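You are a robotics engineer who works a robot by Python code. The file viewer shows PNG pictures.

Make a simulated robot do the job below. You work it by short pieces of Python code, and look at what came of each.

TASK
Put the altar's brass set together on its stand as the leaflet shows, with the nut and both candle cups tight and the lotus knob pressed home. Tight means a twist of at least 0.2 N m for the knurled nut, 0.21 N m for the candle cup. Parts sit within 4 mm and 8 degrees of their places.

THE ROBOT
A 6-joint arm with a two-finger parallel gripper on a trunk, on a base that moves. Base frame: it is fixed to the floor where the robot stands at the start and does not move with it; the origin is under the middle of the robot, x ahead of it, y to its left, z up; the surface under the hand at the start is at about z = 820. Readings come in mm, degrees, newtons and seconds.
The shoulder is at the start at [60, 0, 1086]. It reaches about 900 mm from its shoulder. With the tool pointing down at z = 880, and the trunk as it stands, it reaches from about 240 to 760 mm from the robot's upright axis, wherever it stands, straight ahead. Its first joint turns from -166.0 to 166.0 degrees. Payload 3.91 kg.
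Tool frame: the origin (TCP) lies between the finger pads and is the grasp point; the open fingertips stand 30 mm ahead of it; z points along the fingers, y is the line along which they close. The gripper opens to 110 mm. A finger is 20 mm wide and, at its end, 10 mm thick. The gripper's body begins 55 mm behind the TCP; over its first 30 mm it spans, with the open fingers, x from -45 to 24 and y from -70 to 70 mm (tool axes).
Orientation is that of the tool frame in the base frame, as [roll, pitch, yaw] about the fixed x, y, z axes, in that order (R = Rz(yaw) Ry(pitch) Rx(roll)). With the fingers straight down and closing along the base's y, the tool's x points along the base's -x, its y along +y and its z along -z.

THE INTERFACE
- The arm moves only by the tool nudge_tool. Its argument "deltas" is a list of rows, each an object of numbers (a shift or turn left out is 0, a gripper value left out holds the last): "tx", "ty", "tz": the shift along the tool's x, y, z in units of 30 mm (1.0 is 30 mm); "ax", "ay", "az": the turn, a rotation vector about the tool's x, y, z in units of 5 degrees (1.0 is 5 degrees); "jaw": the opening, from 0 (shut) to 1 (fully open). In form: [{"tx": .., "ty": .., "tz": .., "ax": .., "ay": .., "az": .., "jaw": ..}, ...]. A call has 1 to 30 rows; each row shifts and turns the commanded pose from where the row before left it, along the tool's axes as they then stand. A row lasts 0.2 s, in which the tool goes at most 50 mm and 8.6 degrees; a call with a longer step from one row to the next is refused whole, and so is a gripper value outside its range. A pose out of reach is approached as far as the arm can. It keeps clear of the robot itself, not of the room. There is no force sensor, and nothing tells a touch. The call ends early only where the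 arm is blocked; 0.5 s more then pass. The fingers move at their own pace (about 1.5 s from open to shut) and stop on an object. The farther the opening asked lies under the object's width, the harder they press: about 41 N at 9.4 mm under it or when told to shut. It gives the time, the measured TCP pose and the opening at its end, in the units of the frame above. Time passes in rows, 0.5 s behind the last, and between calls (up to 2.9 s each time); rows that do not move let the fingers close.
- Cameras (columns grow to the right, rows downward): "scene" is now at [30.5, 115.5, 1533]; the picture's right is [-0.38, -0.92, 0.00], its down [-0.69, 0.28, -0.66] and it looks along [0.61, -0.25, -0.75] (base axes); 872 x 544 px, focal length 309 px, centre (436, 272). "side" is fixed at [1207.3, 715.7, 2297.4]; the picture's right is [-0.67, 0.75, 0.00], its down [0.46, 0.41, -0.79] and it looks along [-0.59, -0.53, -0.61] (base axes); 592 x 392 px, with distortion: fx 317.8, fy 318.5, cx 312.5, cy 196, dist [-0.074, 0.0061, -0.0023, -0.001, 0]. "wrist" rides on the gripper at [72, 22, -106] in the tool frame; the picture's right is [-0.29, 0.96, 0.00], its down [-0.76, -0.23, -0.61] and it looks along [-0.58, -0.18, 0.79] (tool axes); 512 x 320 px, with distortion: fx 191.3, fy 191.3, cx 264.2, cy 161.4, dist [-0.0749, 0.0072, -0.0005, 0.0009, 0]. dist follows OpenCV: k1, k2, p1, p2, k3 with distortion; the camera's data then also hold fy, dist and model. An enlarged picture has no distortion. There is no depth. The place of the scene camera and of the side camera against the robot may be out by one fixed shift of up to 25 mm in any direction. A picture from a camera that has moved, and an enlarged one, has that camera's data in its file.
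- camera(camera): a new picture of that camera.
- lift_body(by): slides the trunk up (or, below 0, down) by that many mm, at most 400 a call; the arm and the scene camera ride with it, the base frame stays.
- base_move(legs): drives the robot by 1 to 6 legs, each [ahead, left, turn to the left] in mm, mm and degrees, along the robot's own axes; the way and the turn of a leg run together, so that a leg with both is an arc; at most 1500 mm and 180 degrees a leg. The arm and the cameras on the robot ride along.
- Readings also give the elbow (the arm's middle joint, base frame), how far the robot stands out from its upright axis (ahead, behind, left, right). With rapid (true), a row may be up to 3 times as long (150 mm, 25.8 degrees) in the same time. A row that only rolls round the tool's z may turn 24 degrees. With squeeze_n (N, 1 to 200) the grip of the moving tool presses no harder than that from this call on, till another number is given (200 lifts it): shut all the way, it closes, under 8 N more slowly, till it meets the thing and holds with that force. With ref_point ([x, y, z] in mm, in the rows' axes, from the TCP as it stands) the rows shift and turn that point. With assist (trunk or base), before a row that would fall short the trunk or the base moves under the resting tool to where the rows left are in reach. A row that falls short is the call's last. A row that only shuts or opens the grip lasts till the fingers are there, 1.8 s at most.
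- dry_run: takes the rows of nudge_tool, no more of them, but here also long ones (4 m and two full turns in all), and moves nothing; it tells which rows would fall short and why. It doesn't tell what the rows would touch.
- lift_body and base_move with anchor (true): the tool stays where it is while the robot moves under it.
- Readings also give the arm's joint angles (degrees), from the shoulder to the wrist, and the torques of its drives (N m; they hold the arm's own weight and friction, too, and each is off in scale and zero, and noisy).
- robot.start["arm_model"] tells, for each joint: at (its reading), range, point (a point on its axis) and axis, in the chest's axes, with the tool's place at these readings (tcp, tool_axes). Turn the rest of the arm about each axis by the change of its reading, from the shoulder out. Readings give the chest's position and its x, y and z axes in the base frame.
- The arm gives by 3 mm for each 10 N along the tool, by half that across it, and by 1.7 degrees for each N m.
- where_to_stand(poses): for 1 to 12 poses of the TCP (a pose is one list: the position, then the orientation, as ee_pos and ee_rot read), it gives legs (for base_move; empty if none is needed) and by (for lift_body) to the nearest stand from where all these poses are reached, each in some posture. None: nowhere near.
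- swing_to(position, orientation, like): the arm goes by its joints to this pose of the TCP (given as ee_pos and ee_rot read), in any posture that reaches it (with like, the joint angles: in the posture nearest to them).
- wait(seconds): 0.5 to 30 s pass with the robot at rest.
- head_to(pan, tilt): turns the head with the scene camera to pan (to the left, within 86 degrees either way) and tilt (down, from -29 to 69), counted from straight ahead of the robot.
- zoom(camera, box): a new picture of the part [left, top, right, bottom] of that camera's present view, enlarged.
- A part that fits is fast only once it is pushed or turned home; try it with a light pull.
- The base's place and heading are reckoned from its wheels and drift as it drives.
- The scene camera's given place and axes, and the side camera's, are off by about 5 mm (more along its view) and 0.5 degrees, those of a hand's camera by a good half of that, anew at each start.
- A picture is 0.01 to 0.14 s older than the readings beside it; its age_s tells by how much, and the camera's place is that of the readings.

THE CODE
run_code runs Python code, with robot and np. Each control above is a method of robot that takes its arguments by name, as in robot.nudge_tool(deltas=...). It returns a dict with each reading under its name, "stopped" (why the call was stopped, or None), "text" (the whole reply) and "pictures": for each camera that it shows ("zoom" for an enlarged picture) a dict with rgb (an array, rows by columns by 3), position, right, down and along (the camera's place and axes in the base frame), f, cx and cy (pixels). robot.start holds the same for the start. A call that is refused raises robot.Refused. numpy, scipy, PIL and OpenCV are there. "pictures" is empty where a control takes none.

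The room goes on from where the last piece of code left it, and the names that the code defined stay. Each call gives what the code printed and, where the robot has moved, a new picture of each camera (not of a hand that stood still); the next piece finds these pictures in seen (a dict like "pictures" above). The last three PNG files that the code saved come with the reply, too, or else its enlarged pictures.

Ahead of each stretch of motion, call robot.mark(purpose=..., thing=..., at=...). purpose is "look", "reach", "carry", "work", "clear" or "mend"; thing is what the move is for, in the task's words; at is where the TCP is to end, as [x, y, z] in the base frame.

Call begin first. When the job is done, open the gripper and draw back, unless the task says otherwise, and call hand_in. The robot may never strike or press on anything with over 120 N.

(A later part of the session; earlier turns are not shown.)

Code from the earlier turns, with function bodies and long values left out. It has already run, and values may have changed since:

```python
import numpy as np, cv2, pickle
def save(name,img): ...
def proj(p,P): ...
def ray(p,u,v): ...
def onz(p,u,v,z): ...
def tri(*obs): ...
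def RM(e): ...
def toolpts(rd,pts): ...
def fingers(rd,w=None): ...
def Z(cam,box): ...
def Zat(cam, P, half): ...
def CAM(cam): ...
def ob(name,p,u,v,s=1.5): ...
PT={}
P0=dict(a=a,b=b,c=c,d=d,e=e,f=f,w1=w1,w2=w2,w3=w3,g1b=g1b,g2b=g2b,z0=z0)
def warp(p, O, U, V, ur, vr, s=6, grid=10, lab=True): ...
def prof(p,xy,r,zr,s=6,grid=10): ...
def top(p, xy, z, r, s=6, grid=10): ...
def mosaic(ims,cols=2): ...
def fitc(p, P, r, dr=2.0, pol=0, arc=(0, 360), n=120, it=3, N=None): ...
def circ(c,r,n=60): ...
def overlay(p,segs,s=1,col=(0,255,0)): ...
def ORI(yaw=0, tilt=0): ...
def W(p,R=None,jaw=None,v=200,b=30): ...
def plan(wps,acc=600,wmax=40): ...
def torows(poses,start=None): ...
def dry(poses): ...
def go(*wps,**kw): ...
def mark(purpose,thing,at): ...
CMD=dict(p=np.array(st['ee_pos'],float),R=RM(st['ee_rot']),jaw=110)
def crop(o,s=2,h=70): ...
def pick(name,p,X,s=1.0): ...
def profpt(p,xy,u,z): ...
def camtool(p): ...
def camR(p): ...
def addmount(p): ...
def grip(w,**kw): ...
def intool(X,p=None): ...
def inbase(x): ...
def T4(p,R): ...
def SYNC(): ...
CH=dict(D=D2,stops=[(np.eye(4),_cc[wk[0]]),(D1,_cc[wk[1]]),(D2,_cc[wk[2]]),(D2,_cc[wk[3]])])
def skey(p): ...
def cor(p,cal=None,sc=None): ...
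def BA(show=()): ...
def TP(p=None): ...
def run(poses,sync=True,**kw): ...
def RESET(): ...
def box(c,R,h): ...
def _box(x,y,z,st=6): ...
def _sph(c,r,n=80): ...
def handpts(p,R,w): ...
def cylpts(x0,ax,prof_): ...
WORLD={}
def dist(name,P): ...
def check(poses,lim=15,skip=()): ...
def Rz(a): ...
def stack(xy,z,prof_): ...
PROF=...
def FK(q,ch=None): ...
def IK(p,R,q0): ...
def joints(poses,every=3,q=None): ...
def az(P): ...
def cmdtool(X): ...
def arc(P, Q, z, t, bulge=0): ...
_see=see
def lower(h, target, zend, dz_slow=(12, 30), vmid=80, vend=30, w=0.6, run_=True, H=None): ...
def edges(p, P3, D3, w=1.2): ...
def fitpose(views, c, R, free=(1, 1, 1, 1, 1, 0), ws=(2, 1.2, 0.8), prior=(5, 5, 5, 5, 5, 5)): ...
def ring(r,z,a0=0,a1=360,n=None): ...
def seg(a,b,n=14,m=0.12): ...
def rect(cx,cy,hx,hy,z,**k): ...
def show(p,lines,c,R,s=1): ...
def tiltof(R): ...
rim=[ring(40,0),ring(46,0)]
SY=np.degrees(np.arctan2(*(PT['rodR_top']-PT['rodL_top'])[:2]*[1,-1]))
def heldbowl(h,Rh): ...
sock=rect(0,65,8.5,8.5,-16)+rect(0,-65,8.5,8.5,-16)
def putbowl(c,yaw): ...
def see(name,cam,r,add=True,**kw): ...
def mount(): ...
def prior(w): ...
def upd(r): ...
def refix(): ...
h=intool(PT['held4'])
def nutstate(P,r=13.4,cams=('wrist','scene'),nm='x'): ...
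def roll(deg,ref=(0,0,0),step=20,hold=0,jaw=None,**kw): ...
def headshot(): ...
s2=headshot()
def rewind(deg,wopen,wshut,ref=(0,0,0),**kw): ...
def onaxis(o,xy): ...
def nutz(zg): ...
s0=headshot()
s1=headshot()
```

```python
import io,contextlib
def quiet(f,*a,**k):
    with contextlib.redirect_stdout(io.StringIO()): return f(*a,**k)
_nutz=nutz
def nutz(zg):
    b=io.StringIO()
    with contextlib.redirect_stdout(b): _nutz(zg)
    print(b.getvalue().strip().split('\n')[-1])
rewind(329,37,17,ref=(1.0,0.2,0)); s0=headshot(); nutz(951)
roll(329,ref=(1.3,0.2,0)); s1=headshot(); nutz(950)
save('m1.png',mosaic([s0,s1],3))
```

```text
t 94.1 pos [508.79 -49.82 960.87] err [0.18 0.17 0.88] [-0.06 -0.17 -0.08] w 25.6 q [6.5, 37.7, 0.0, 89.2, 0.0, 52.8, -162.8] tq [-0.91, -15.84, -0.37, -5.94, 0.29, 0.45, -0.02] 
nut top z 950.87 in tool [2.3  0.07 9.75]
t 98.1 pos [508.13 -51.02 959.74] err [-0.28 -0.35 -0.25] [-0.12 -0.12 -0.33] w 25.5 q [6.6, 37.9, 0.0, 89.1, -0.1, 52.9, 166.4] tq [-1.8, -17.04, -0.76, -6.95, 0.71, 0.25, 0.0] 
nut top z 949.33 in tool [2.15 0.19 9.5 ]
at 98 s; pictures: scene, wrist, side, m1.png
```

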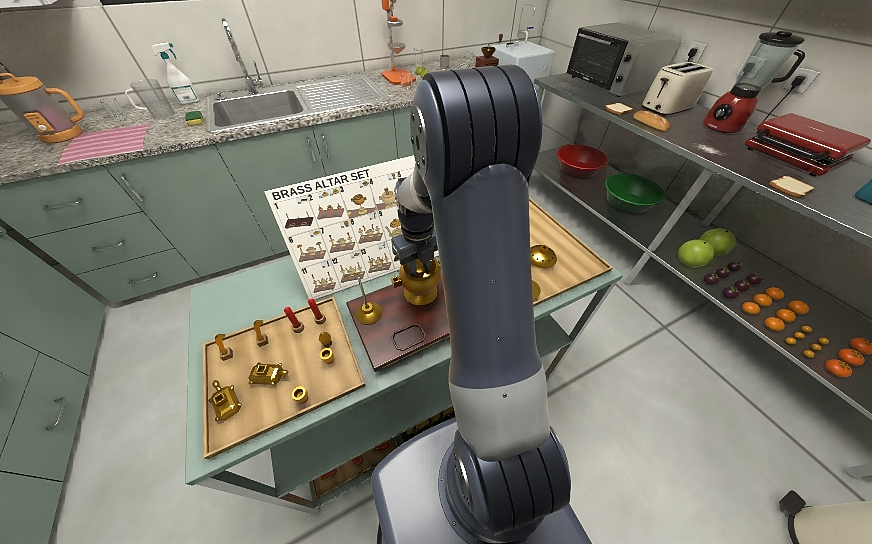

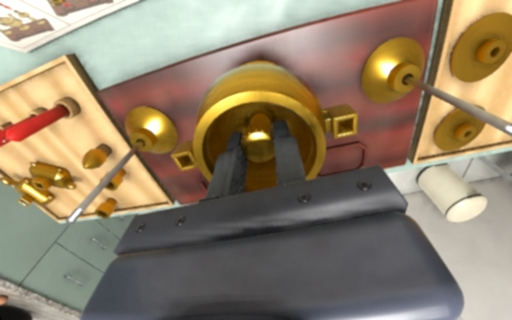

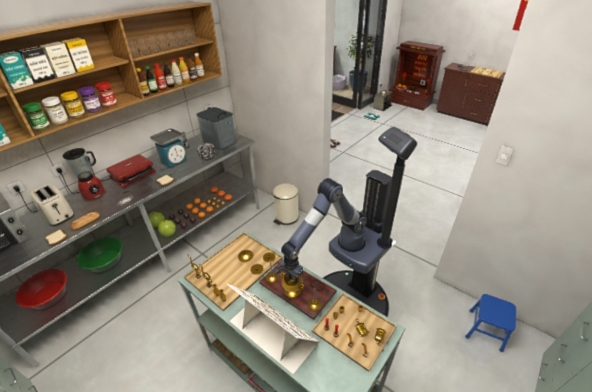

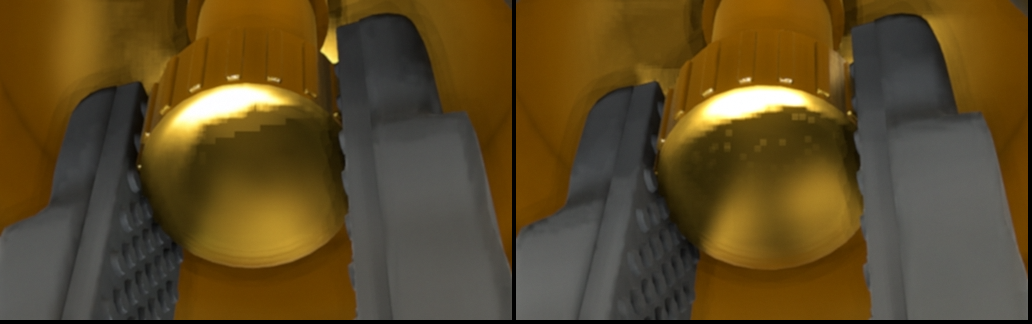

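```python
rewind(329,37,17,ref=(1.3,0.2,0)); s0=headshot(); nutz(950)
roll(329,ref=(1.5,0.2,0)); s1=headshot(); nutz(949)
save('m1.png',mosaic([s0,s1],3))
```

```text
t 103.0 pos [507.59 -49.62 959.79] err [-1.02  0.38 -0.19] [-0.08  0.14 -0.03] w 25.5 q [6.4, 37.9, 0.0, 89.1, 0.0, 53.1, -162.8] tq [-0.85, -16.31, -0.46, -6.99, 0.01, -0.33, 0.12] 
nut top z 949.63 in tool [3.46 0.13 9.71]
t 107.2 pos [507.53 -50.85 958.56] err [-0.86 -0.07 -1.43] [-0.19  0.25 -0.46] w 25.5 q [6.6, 37.9, 0.0, 89.2, -0.2, 53.0, 166.5] tq [-1.3, -17.85, -0.52, -7.83, 0.44, -0.22, 0.08] 
nut top z 948.38 in tool [3.47 0.12 9.65]
at 107 s; pictures: scene, wrist, side, m1.png
```

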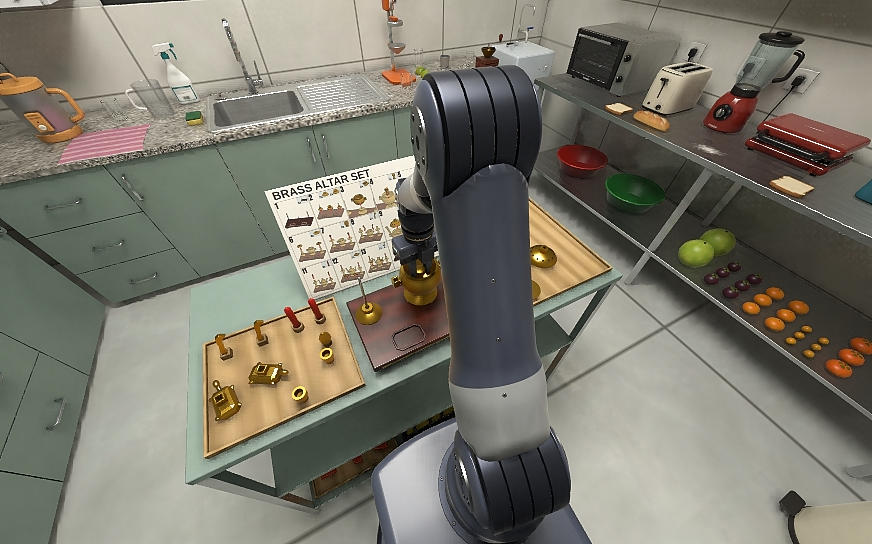

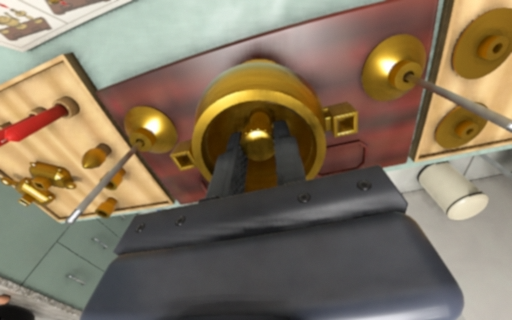

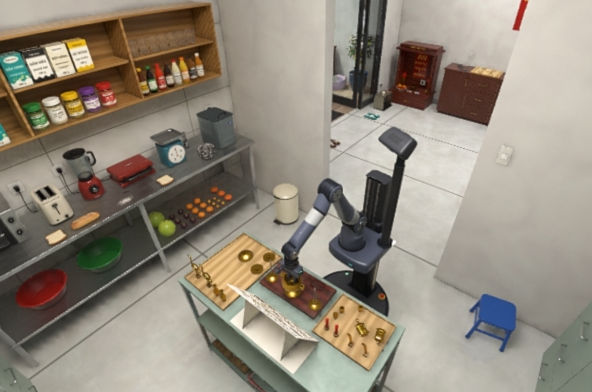

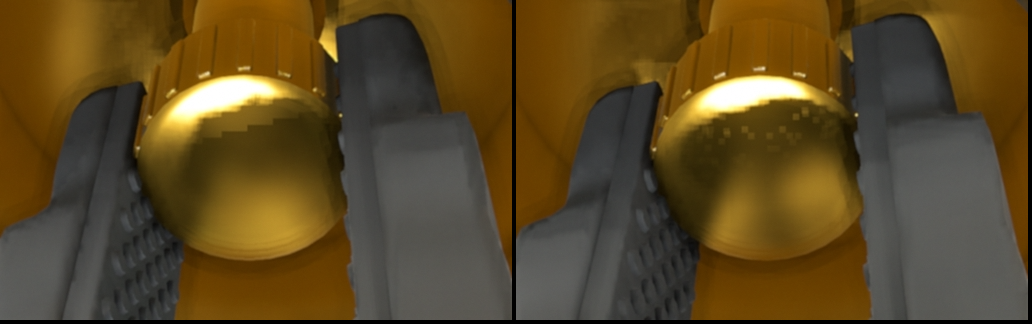

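```python
def rewind2(deg,wopen,wshut,target,**kw):
    n=int(np.ceil(abs(deg)/23))+1; w=np.ones(n); w[0]=w[-1]=0.5; a=-deg*w/w.sum()
    R1=CMD['R']@Rz(-deg); t=R1.T@(np.array(target)-CMD['p'])/30
    rows=[dict(jaw=wopen/110)]+[dict(az=float(x/5)) for x in a]+[dict(tx=float(t[0]),ty=float(t[1]),tz=float(t[2])),dict(jaw=wshut/110)]
    r=robot.nudge_tool(deltas=rows,**kw)
    CH['D']=CH['D']@np.linalg.inv(T4(CMD['p'],CMD['R']))@T4(target,R1)
    CMD.update(p=np.array(target,float),R=R1,jaw=wshut); upd(r)
    if r['stopped']: print(r['text']); raise RuntimeError('stopped')
rewind2(329,37,17,[510.8,-51.2,957.5]); s0=headshot(); nutz(948.5)
roll(329); s1=headshot(); nutz(947.5)
save('m1.png',mosaic([s0,s1],3))
```

```text
t 112.2 pos [511.41 -51.2  958.36] err [ 0.61 -0.    0.86] [-0.04  0.17 -0.26] w 25.7 q [6.6, 38.4, 0.0, 88.5, 0.0, 53.2, -162.7] tq [-0.81, -15.87, -0.32, -6.01, 0.09, 0.18, 0.07] 
nut top z 948.53 in tool [-0.77 -0.09  9.65]
t 116.5 pos [511.29 -51.21 958.25] err [ 0.49 -0.01  0.75] [ 0.07 -0.2   0.12] w 25.6 q [6.6, 38.2, 0.0, 88.8, 0.1, 52.8, 165.7] tq [0.57, -15.1, -0.57, -4.78, -0.12, 0.39, 0.23] 
nut top z 947.88 in tool [-0.71 -0.26 10.7 ]
at 117 s; pictures: scene, wrist, side, m1.png
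```

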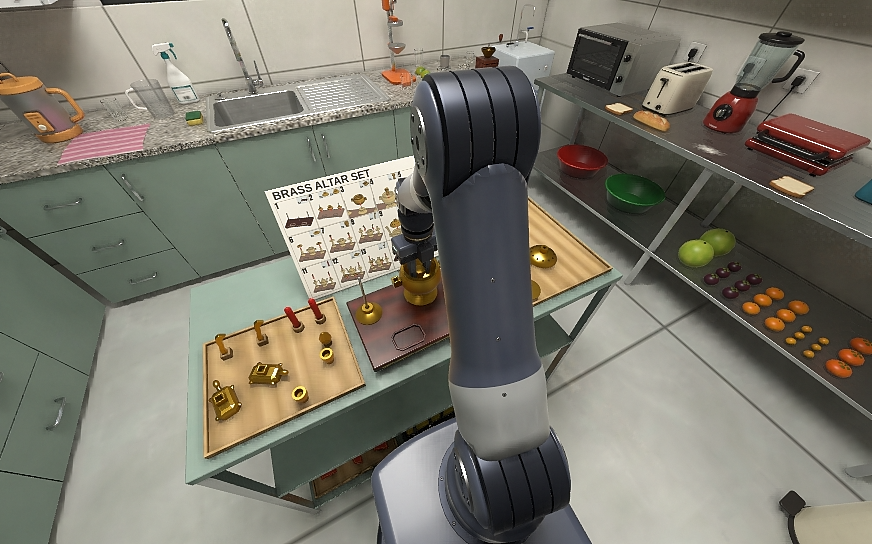

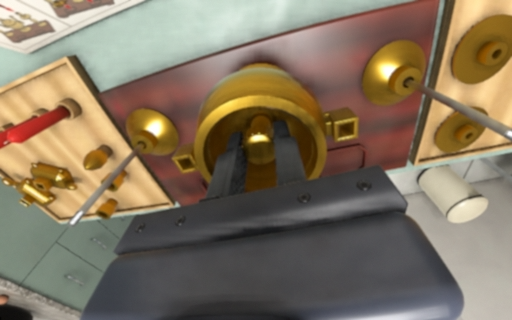

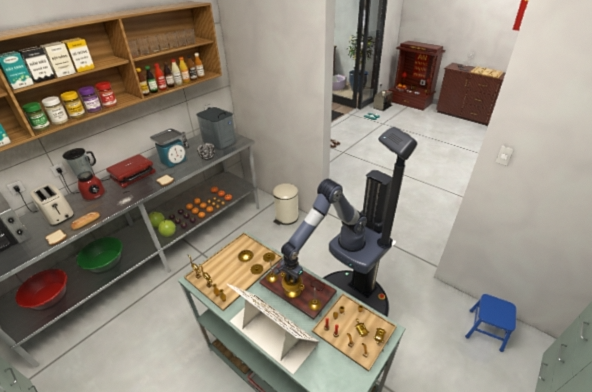

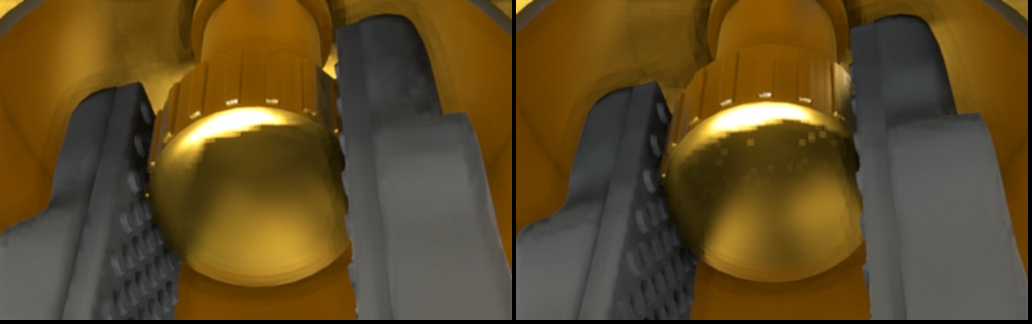

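```python
r=robot.nudge_tool(deltas=[dict(jaw=15/110),dict(az=0.4),dict(az=0.4)],squeeze_n=200)
T=T4([0,0,0],Rz(4)); CH['D']=CH['D']@T; CMD.update(R=CMD['R']@Rz(4),jaw=15); upd(r)
s2=headshot(); nutz(947.8)
save('m1.png',mosaic([s1,s2],3))
```

```text
t 117.4 pos [510.97 -51.08 958.09] err [0.17 0.12 0.59] [ 0.13 -0.05  1.13] w 25.2 q [6.6, 38.3, 0.0, 88.7, 0.1, 53.0, 168.7] tq [1.38, -17.28, -0.37, -6.87, -0.16, 0.01, 0.47] 
nut top z 946.28 in tool [-0.29 -0.21 10.25]
at 117 s; pictures: scene, wrist, side, m1.png
```

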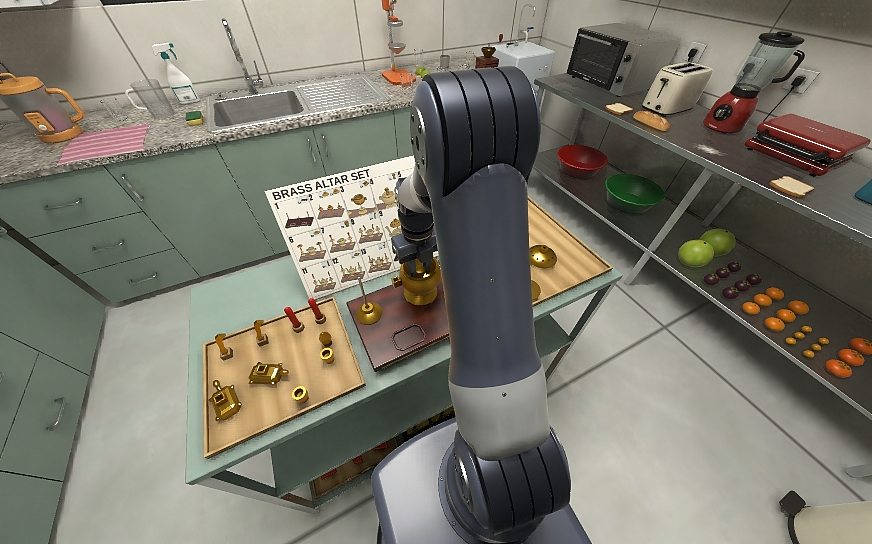

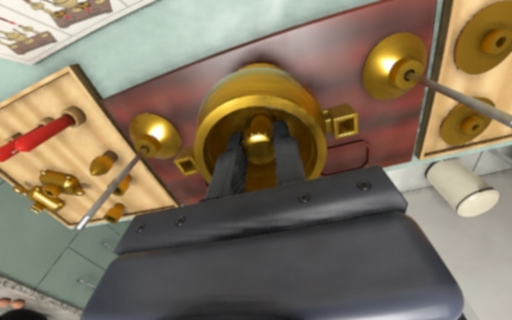

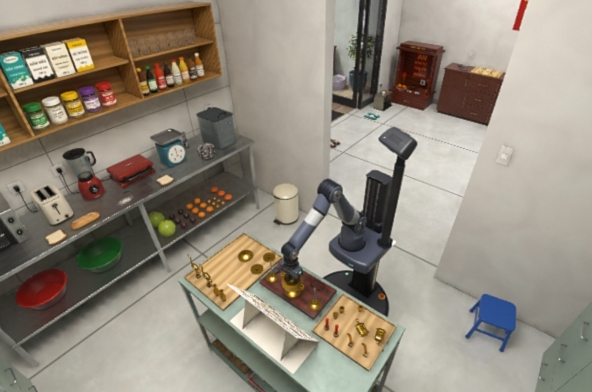

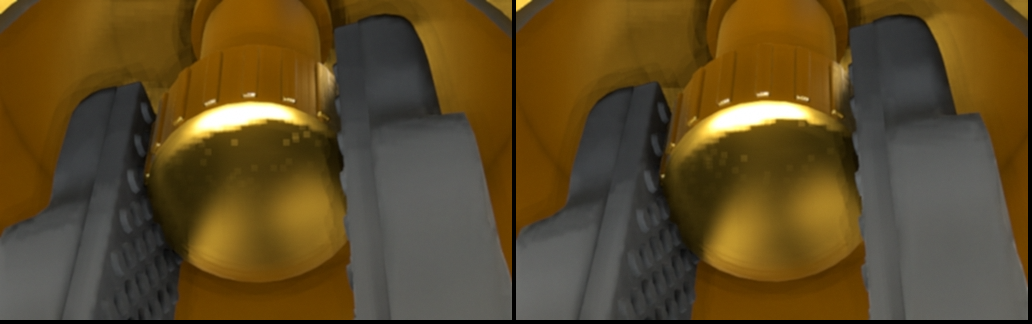

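```python
p0=CMD['p'].copy(); pb=p0+[0,0,60]
mark('clear','knurled nut',pb); HELD=None; grip(40); go(W(pb,v=120))
pw=Zat('wrist',PT['bowl_p'],110); psd=Zat('side',PT['bowl_p'],35)
c_,R_,g=fitpose([(pw,rim+sock)],PT['bowl_p'],Rz(SY),free=(1,1,0,0,0,1)); print(c_,tiltof(R_),g)
for n,r in (('bowl_p',40),('cfL',5.5),('cfR',5.5),('rodL_top',2),('rodR_top',2)): o=see(n,'wrist',r,search=2.5,mingood=0.7,rtol=0.2,half=70 if r>20 else None)
BA(['rodL_top','rodR_top','stem1','stem2','cfL','cfR']); SYNC()
save('m1.png',mosaic([show(pw,rim+sock,c_,R_,2),prof(P0['stem1_z'],PT['stem1'],22,(820,920),6,5)]))
TZ=PT['stem1'][2]-80
PROF['stem']=[(11,0,10),(13,10,20),(16,20,42),(12,42,54),(9,54,72),(12,72,80)]
for k in('stem1','stem2'): WORLD[k]=stack(PT[k],TZ,PROF['stem'])
S1=PT['stem1']; Rg=ORI(az(S1),38); pg=S1-[0,0,49]-Rg@[0,0,16]; fw=Rg[:,2]
ps=plan([W(pb+[10,-25,45],b=30),W([585,-235,1085],ORI(-75,12),b=70),W(pg-fw*60+[0,0,60],Rg,46,b=40),W(pg-fw*25+[0,0,8],v=150,b=15),W(pg,v=60)])
check(ps,25); joints(ps,5)
```

```text
t 118.9 pos [510.86 -51.54 956.76] err [ 0.06 -0.34 -0.74] [0.06 0.05 0.04] w 40.5 q [6.7, 38.5, 0.0, 88.7, 0.1, 52.8, 169.8] tq [-0.36, -15.53, -0.49, -6.12, -0.07, 0.22, 0.11] 
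t 120.1 pos [ 510.92  -51.2  1016.66] err [ 0.12 -0.   -0.84] [0.08 0.03 0.15] w 40.5 q [6.6, 32.7, 0.0, 85.7, 0.1, 61.6, 169.9] tq [-0.2, -15.07, -0.45, -6.86, -0.09, 0.14, 0.02] 
[510.   -51.34 961.93] (array([0., 0.]), np.float64(5.287784671081245)) 0.52
bowl_p wrist [510.18 -51.45 962.33] off [-0.74  0.39  0.4 ] r 39.68 good 0.81 
cfL wrist [497.62  93.86 884.28] off [-1.17  0.13  0.52] r 5.5 good 0.88 
cfR wrist [ 524.41 -194.88  885.88] off [-0.43 -0.31  0.27] r 5.46 good 0.84 
rodL_top wrist [497.39  91.96 992.98] off [ 0.17 -2.08 -2.69] r 2.08 good 0.66 BAD
   not used
rodR_top wrist [ 523.37 -196.47  995.47] off [-0.24  0.37 -0.23] r 2.02 good 0.85 
rodR_top [ 523.71 -196.8   995.58] sd [0.26 0.36 0.54] 
rodL_top [497.22  94.14 995.58] sd [0.37 0.37 0.56] 
stem1 [ 785.54 -292.67  908.02] sd [0.52 0.48 0.59] 
stem2 [ 789.41 -347.61  908.02] sd [0.53 0.52 0.61] 
cfL [498.37  93.86 883.96] sd [0.42 0.47 0.61] 
cfR [ 524.53 -196.08  884.19] sd [0.37 0.55 0.83] 
stop [-0.24 -1.44  1.34 -0.01 -0.06 -0.01]
clearance (of 28 rows): {('body', 'leaflet'): (11.2, 26), ('finger', 'stem1'): (7.0, 25), ('finger', 'stem2'): (2.2, 27), ('finger', 'tray'): (15.0, 27), ('cam', 'leaflet'): (21.7, 27)}
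0 [  7.  32.  84.   0.  63. 169.] 
5 [ 13.  35.  71.  -5.  74. 132.] 
10 [17. 40. 63. -9. 75. 90.] 
15 [ 20.  45.  58. -12.  64.  52.] 
20 [21. 57. 53. -7. 37. 15.] 
25 [22. 74. 40.  0. 28. -0.] 
27 [22. 78. 36.  0. 29. -0.] 
min [  7.  32.  36. -12.  28.  -0.] max [ 22.  78.  84.   0.  75. 169.] step [ 2.  4.  4.  4.  6. 10.]
at 120 s; pictures: scene, wrist, side, m1.png
```

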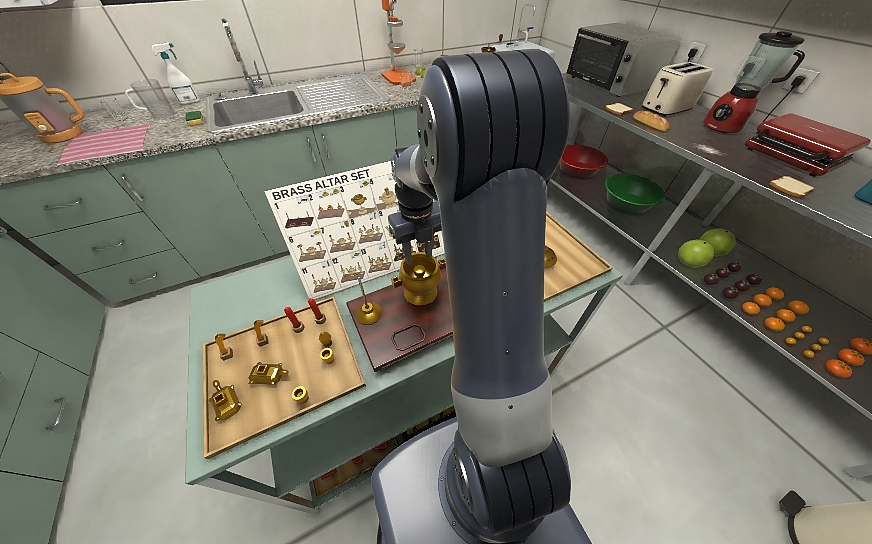

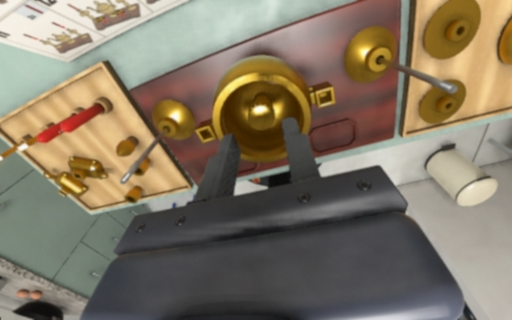

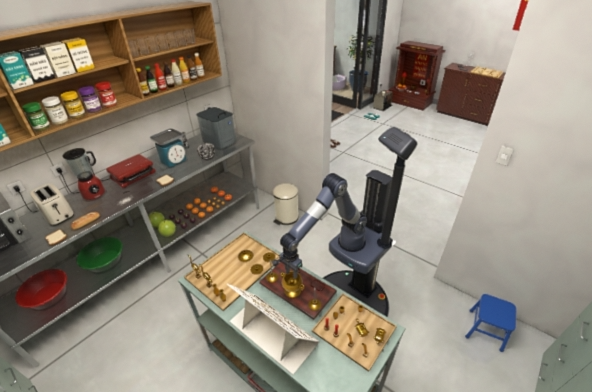

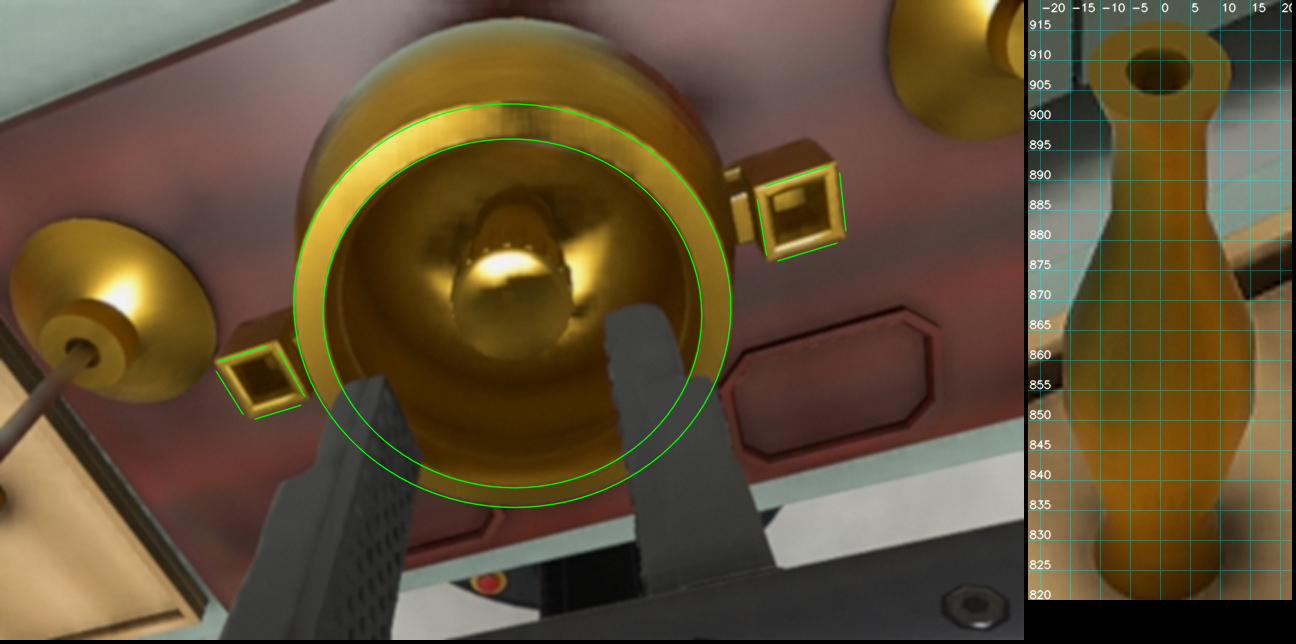

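```python
Rg=ORI(-9,38); pg=S1-[0,0,49]-Rg@[0,0,17]; fw=Rg[:,2]
ps=plan([W(pb+[10,-25,45],b=30),W([585,-245,1085],ORI(-75,12),b=70),W(pg-fw*70+[0,0,50],Rg,43,b=40),W(pg-fw*45,v=150,b=15)])
ps2=[(pg-fw*k,Rg,43) for k in (30,15,0)]
check(ps+ps2,25); joints(ps+ps2,0); mark('reach','stem',pg); run(ps)
ims=[]
for n in ('stem1','stem2'):
    o=see(n,'wrist',5.5,search=3); ims.append(crop(o))
BA(['stem1','stem2']); SYNC(); print(intool(PT['stem1']-[0,0,49]),cmdtool(PT['stem1']-[0,0,49]))
z=Zat('wrist',PT['stem1']-[0,10,40],75); ims.append(prof(z,PT['stem1'],60,(820,920),5))
P0['cr_w']=Zat('wrist',PT['crb1']-[0,0,10],80); ims.append(P0['cr_w']['rgb'])
save('m1.png',mosaic(ims,4))
```

```text
clearance (of 29 rows): {('finger', 'stem1'): (5.5, 27), ('finger', 'stem2'): (6.2, 28), ('finger', 'tray'): (15.8, 28)}
min [  7.  32.  34. -11.  30. -31.] max [ 26.  78.  84.  21.  75. 169.] step [ 2.  4.  4.  7.  5. 13.]
t 125.9 pos [ 748.03 -289.19  906.22] err [ 0.19 -2.5  -1.66] [ 0.04 -0.16 -0.17] w 42.5 q [25.6, 69.9, 0.0, 45.3, 21.0, 29.4, -31.5] tq [-0.24, -25.07, -0.3, -7.07, 0.09, -0.5, 0.1] 
stem1 wrist [ 785.33 -293.5   908.24] off [-0.21 -0.83  0.22] r 5.47 good 0.91 
stem2 wrist [ 791.6  -345.07  910.93] off [2.19 2.54 2.91] r 5.03 good 0.46 BAD
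   not used
stem1 [ 785.52 -292.96  908.04] sd [0.52 0.42 0.53] 
stem2 [ 789.39 -347.81  908.05] sd [0.53 0.48 0.56] 
stop [-0.    0.34 -0.44  0.01 -0.04 -0.04]
[-0.52  1.65 60.19] [-0.1  -0.11 61.92]
at 126 s; pictures: scene, wrist, side, m1.png
```

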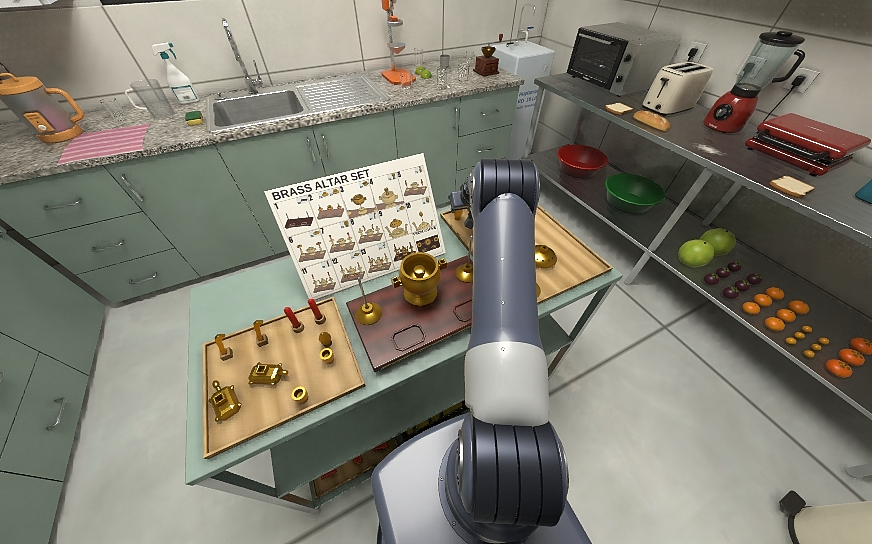

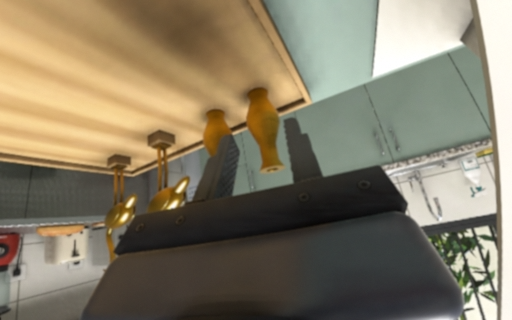

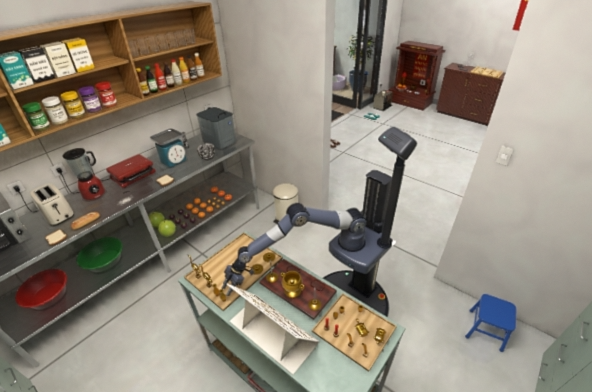

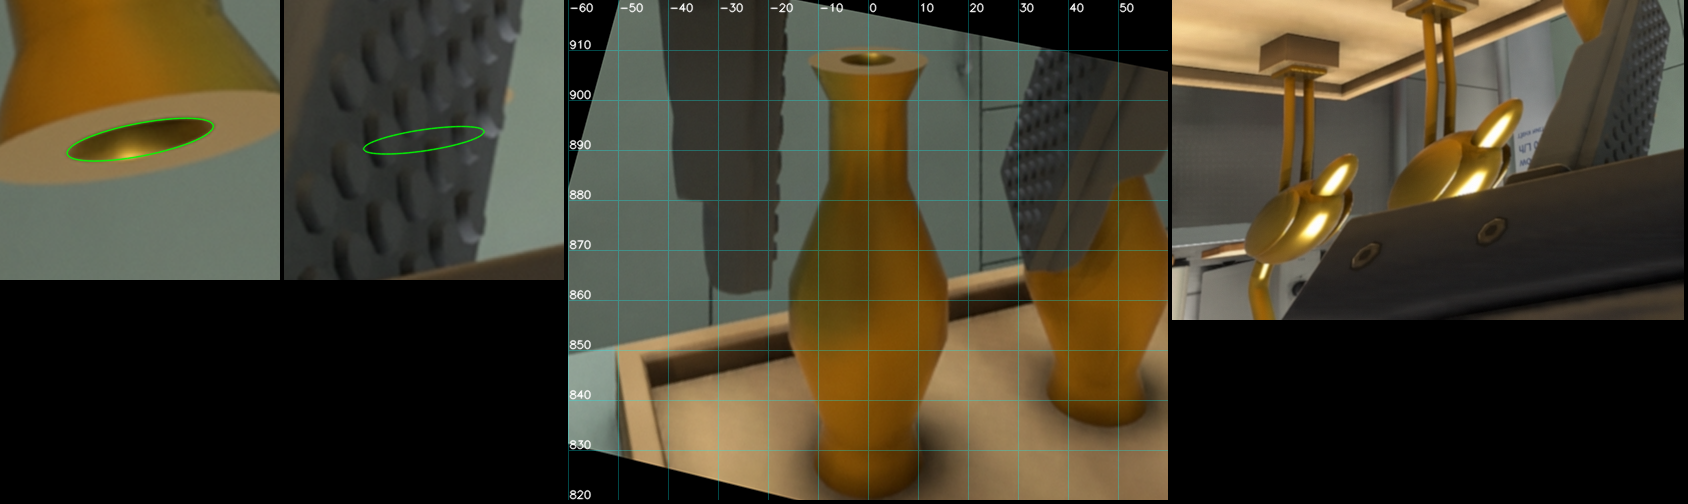

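```python
S1=PT['stem1']; pg=S1-[0,0,50]-Rg@[0,-1.2,17]
go(W(pg,Rg,v=70)); grip(21)
def stemfit(P):
    pw=Zat('wrist',P-[0,0,8],50); o=_see('x','wrist',5.5,P=P,search=3,add=False); return o
o=stemfit(S1); h=intool(o['near']); up=TP()[1].T@[0,0,1]; print(h,up)
z=Zat('wrist',S1-[0,0,40],75); im0=prof(z,S1,40,(820,920),4)
HELD=cylpts(h,-up,[(12,0),(8,15),(16,45),(16,56),(11,80)]); del WORLD['stem1']
RL=PT['rodL_top']; R1=ORI(-20,38); tgt=RL+[0,0,80+16]-R1@h; p0=CMD['p'].copy()
ps=plan([W(p0+[-12,0,50],v=120,b=25),W([640,-265,1050],b=50),W([540,-190,1095],R1,b=50),W(tgt+[0,-40,35],b=30),W(tgt+[0,0,15],b=10),W(tgt,v=70)])
full=ps+[(tgt-[0,0,k],R1,21) for k in range(16,129,16)]
check(full,20); joints(full,0); save('m1.png',im0)
```

```text
t 127.1 pos [ 776.4  -289.45  870.12] err [ 1.03  0.69 -1.32] [ 0.05 -0.12 -0.14] w 42.5 q [24.6, 78.1, 0.0, 34.5, 18.5, 31.6, -28.2] tq [-0.29, -25.59, -0.75, -7.02, 0.12, -0.53, 0.0] 
t 127.8 pos [ 774.97 -290.67  870.8 ] err [-0.46 -0.61 -0.55] [ 0.06  0.01 -0.15] w 30.4 q [24.7, 78.1, 0.0, 34.5, 18.5, 31.7, -28.2] tq [-0.24, -25.36, -0.42, -7.23, 0.07, -0.31, 0.03] 
x wrist [ 786.13 -291.25  910.8 ] off [0.61 1.71 2.76] r 5.35 good 0.39 BAD
[-33.37   1.25 -24.69] [-0.62  0.   -0.79]
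clearance (of 28 rows): {('finger', 'stem2'): (13.1, 0), ('held', 'tray'): (15.5, 0), ('held', 'rodL'): (3.3, 25), ('finger', 'rodL'): (11.8, 27), ('body', 'rodL'): (6.8, 27), ('held', 'cfL'): (-0.1, 27), ('finger', 'cfL'): (10.6, 27)}
min [-24.  12.  36. -89.  24. -34.] max [ 28.  77. 113.  22.  36. 127.] step [ 7.  6.  8.  9.  3. 13.]
at 128 s; pictures: scene, wrist, side, m1.png
```

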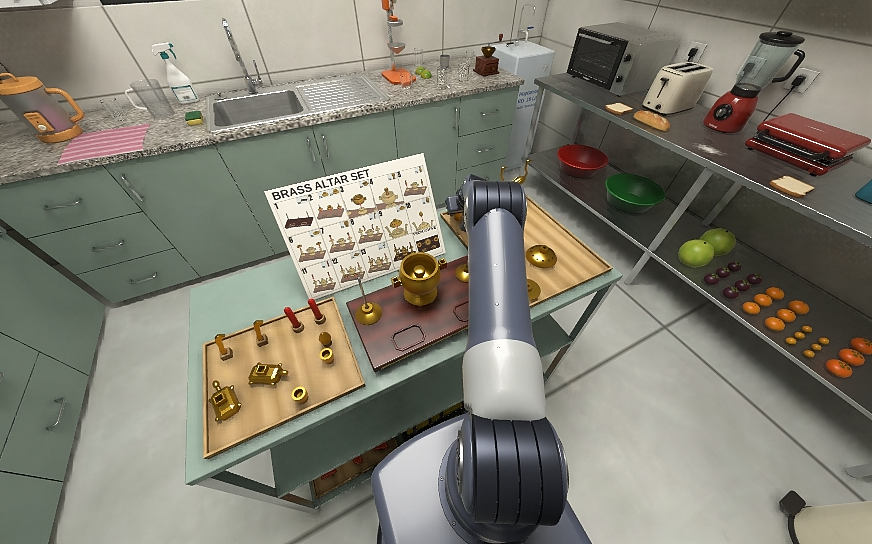

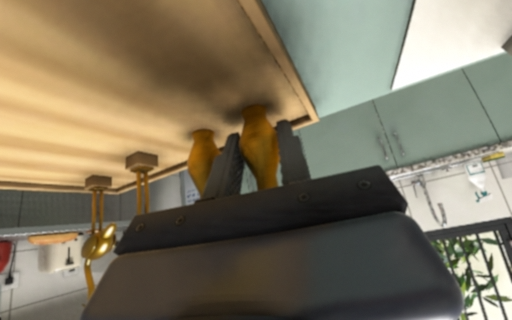

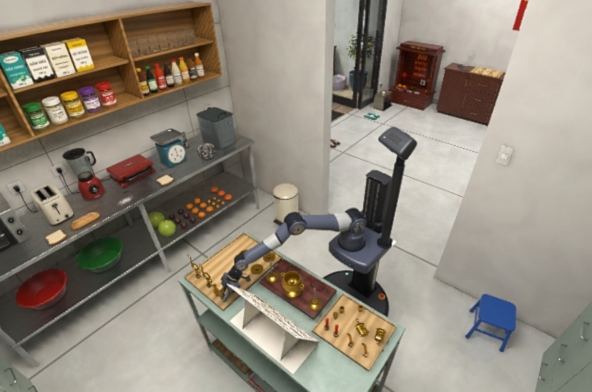

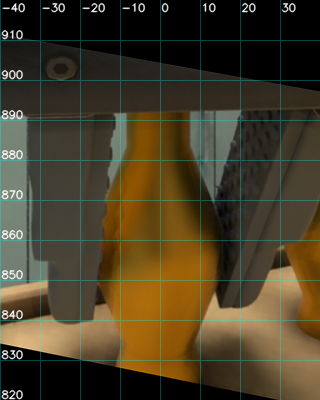

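```python
h=intool(S1); h[1]=0; print(h); hb=h-80*up
z0_=Zat('wrist',inbase(hb),45); ya=-9
o=fitc(z0_,inbase(hb),11,2,arc=(ya+115,ya+245)); print(o,intool(o['c']),hb); im0=overlay(z0_,[circ(o['c'],o['r'])])
HELD=cylpts(h,-up,[(12,0),(8,15),(16,45),(16,56),(11,80)])
tgt=RL+[0,0,80+16]-R1@h
ps=plan([W(p0+[-12,0,50],v=120,b=25),W([640,-265,1050],b=50),W([540,-190,1095],R1,b=50),W(tgt+[0,-40,35],b=30),W(tgt+[0,0,15],b=10),W(tgt,v=70)])
check(ps,20); mark('carry','stem',tgt-[0,0,128]); run(ps)
z1_=Zat('wrist',inbase(hb),45); o=fitc(z1_,inbase(hb),11,2,arc=(-20+115,-20+245)); print(o,intool(o['c']),hb)
ims=[im0,overlay(z1_,[circ(o['c'],o['r']),circ(inbase(hb),11),circ(PT['rodL_top'],2)])]
o=see('rodL_top','wrist',2,search=2.5,mingood=0.7,rtol=0.2); ims.append(crop(o))
o=see('bowl_p','wrist',40,search=2.5,half=60,mingood=0.7)
o2=see('x','side',5.5,P=inbase(h),search=3,add=False); ims.append(crop(o2))
save('m1.png',mosaic(ims,4)); BA(['rodL_top']); SYNC(); print(inbase(hb),inbase(h))
```

```text
[-31.42   0.   -22.72]
{'c': array([ 784.73, -292.26,  828.04]), 'r': 11.08, 'good': 0.95, 'uv': array([255.78, 159.77])} [18.52 -0.07 39.79] [17.81 -0.09 40.34]
clearance (of 20 rows): {('finger', 'stem2'): (13.1, 0), ('held', 'tray'): (12.7, 0), ('held', 'rodL'): (17.4, 19)}
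t 133.0 pos [ 486.69   96.77 1054.  ] err [-0.46 -1.01 -0.31] [ 0.22  0.18 -0.12] w 29.2 q [-24.2, 18.3, 0.0, 108.3, -49.0, 34.4, 81.2] tq [-0.02, -10.82, -0.53, -7.46, -0.51, 0.06, 0.02] 
{'c': array([ 495.91,   93.41, 1011.2 ]), 'r': 10.91, 'good': 0.88, 'uv': array([255.67, 160.3 ])} [18.44 -0.09 39.85] [17.81 -0.09 40.34]
rodL_top wrist [497.6   94.33 995.81] off [0.34 0.23 0.25] r 2.01 good 0.8 
bowl_p wrist [510.15 -51.71 961.57] off [-0.51 -0.   -0.5 ] r 39.93 good 0.85 
x side [ 495.29   94.25 1091.49] off [-1.62  1.32  0.29] r 5.39 good 1.0 
rodL_top [497.5   94.36 995.91] sd [0.33 0.31 0.48] 
stop [-0.13 -0.74  0.79 -0.1  -0.02  0.02]
[ 496.74   93.03 1011.12] [ 496.98   92.86 1091.12]
at 133 s; pictures: scene, wrist, side, m1.png
```

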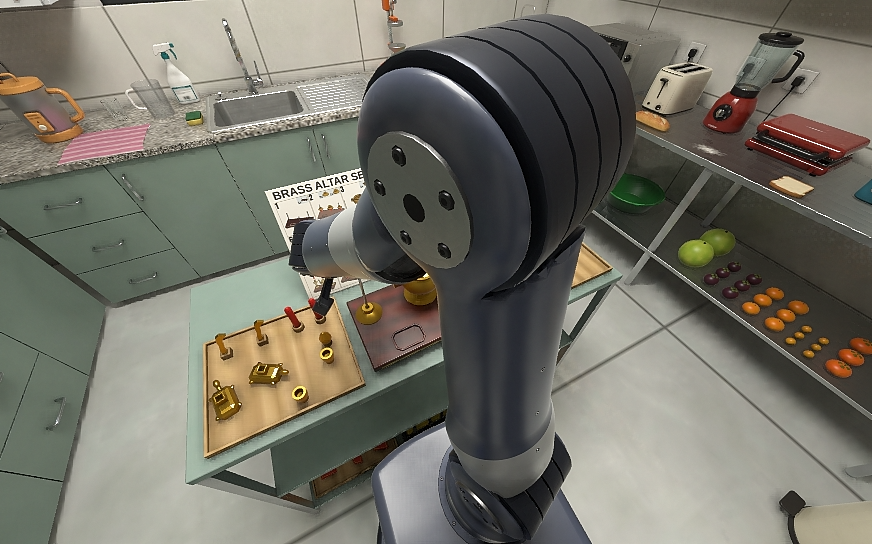

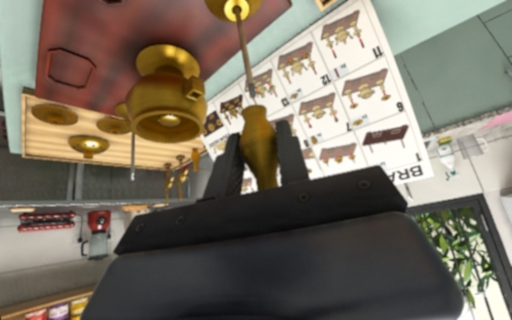

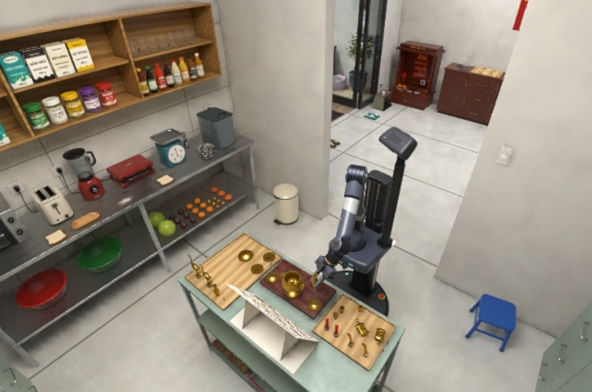

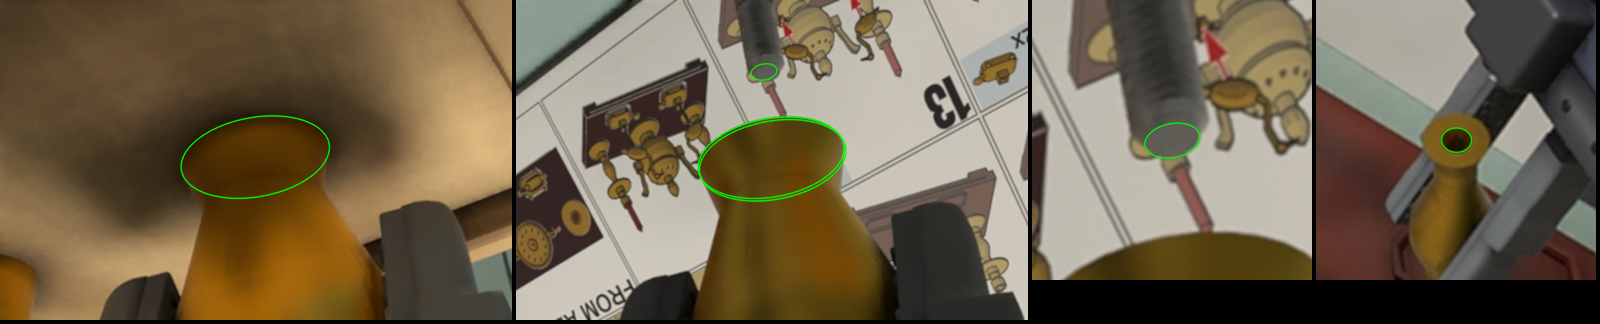

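```python
hb2=np.array([18.3,-0.1,39.9]); H=inbase(hb2)+[-0.2,0.3,0]
ps=lower(hb2,PT['rodL_top'],PT['cfL'][2]-1.2,dz_slow=(10,26),H=H,w=0.7)
z1_=Zat('wrist',inbase(hb),55); o=fitc(z1_,inbase(hb2),11,1.5,arc=(-20+115,-20+245)); print(o,intool(o['c']),hb2)
o2=see('x','side',12,P=inbase(h),search=3,add=False)
save('m1.png',mosaic([z1_['rgb'],o2['p']['rgb']]))
```

```text
shift [1.39 0.64 0.  ] down 128.8031017969613
clearance (of 13 rows): {('held', 'rodL'): (2.3, 12), ('body', 'rodL'): (5.5, 12), ('held', 'cfL'): (-0.9, 12)}
t 135.9 pos [489.03  96.65 926.99] err [ 0.57 -1.66  1.48] [ 0.16  0.02 -0.07] w 29.2 q [-24.1, 37.2, 0.0, 112.5, -87.9, 25.3, 125.2] tq [0.9, -11.22, -0.12, -3.49, -0.27, 0.52, 0.05] 
{'c': array([497.96,  93.53, 884.27]), 'r': 10.82, 'good': 0.84, 'uv': array([256.38, 160.07])} [18.8   0.03 39.51] [18.3 -0.1 39.9]
x side [498.29  94.27 964.03] off [-0.87  1.43 -0.2 ] r 12.06 good 0.8
at 136 s; pictures: scene, wrist, side, m1.png
```

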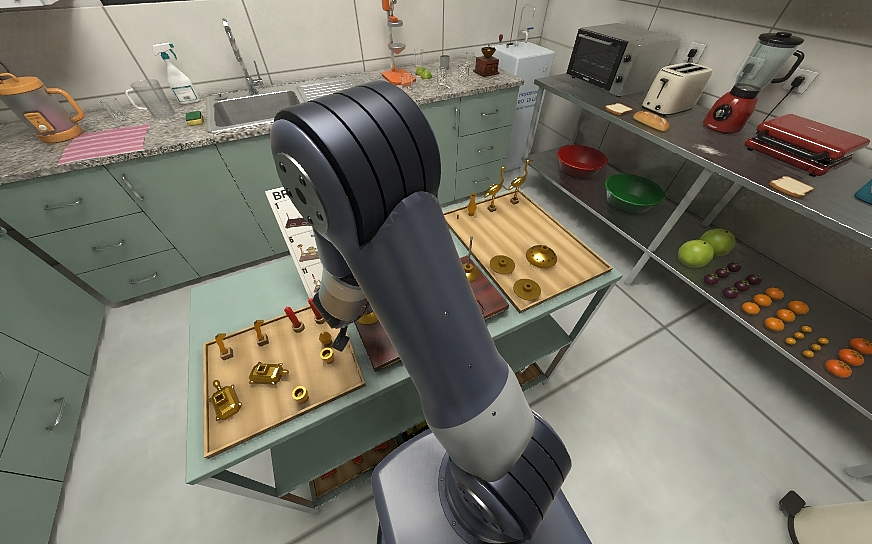

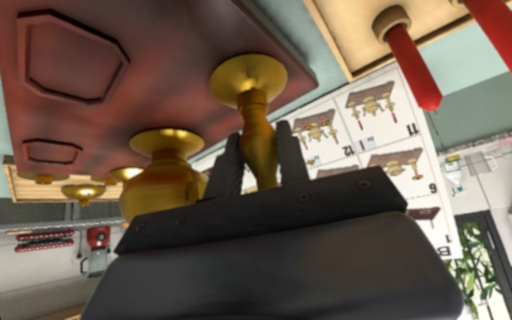

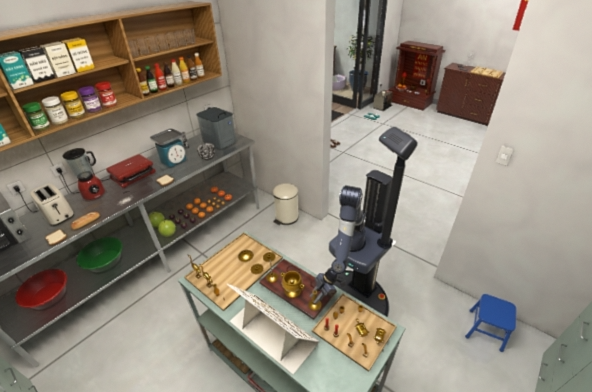

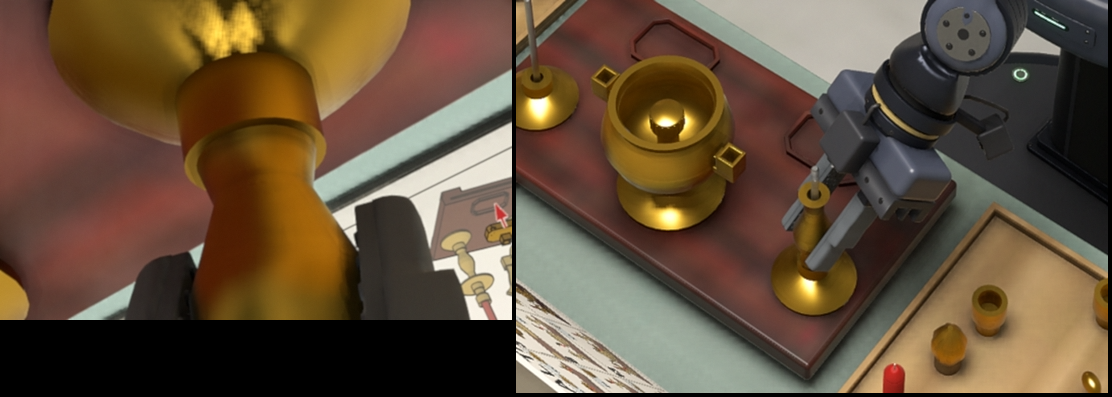

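```python
HELD=None; WORLD['stemL']=stack(PT['rodL_top'],PT['cfL'][2],PROF['stem'])
p0=CMD['p'].copy(); back=-CMD['R'][:,2]; pb=p0+back*55
mark('clear','stem',pb); grip(46); go(W(pb,v=120))
pz=Zat('scene',[787,-320,850],35)
P0['cr_sc2']=Zat('scene',[785,-475,905],48)
cr=Rz(SY)
def cranepic(p,c,s=4): return warp(p,[c[0],c[1],0],-cr[:,1],[0,0,1],(-55,60),(820,995),s,10)
save('m1.png',mosaic([prof(pz,PT['stem1'],20,(815,870),6,5),cranepic(P0['cr_sc2'],PT['crb1']),cranepic(P0['cr_si'],PT['crb1']),cranepic(P0['cr_w'],PT['crb1'])],4))
```

```text
t 136.4 pos [490.25  96.55 924.15] err [ 1.79 -1.76 -1.36] [ 0.17  0.04 -0.08] w 46.2 q [-24.0, 37.6, 0.0, 112.4, -88.6, 25.2, 125.8] tq [-0.05, -14.28, -0.47, -3.48, -0.35, 0.6, 0.1] 
t 137.6 pos [455.79 108.33 967.59] err [-0.86 -1.56 -1.27] [ 0.21  0.05 -0.06] w 46.2 q [-28.4, 28.1, 0.0, 116.5, -74.9, 28.4, 114.6] tq [-0.61, -11.36, -0.24, -4.23, -0.31, 0.49, 0.02]
at 138 s; pictures: scene, wrist, side, m1.png
```

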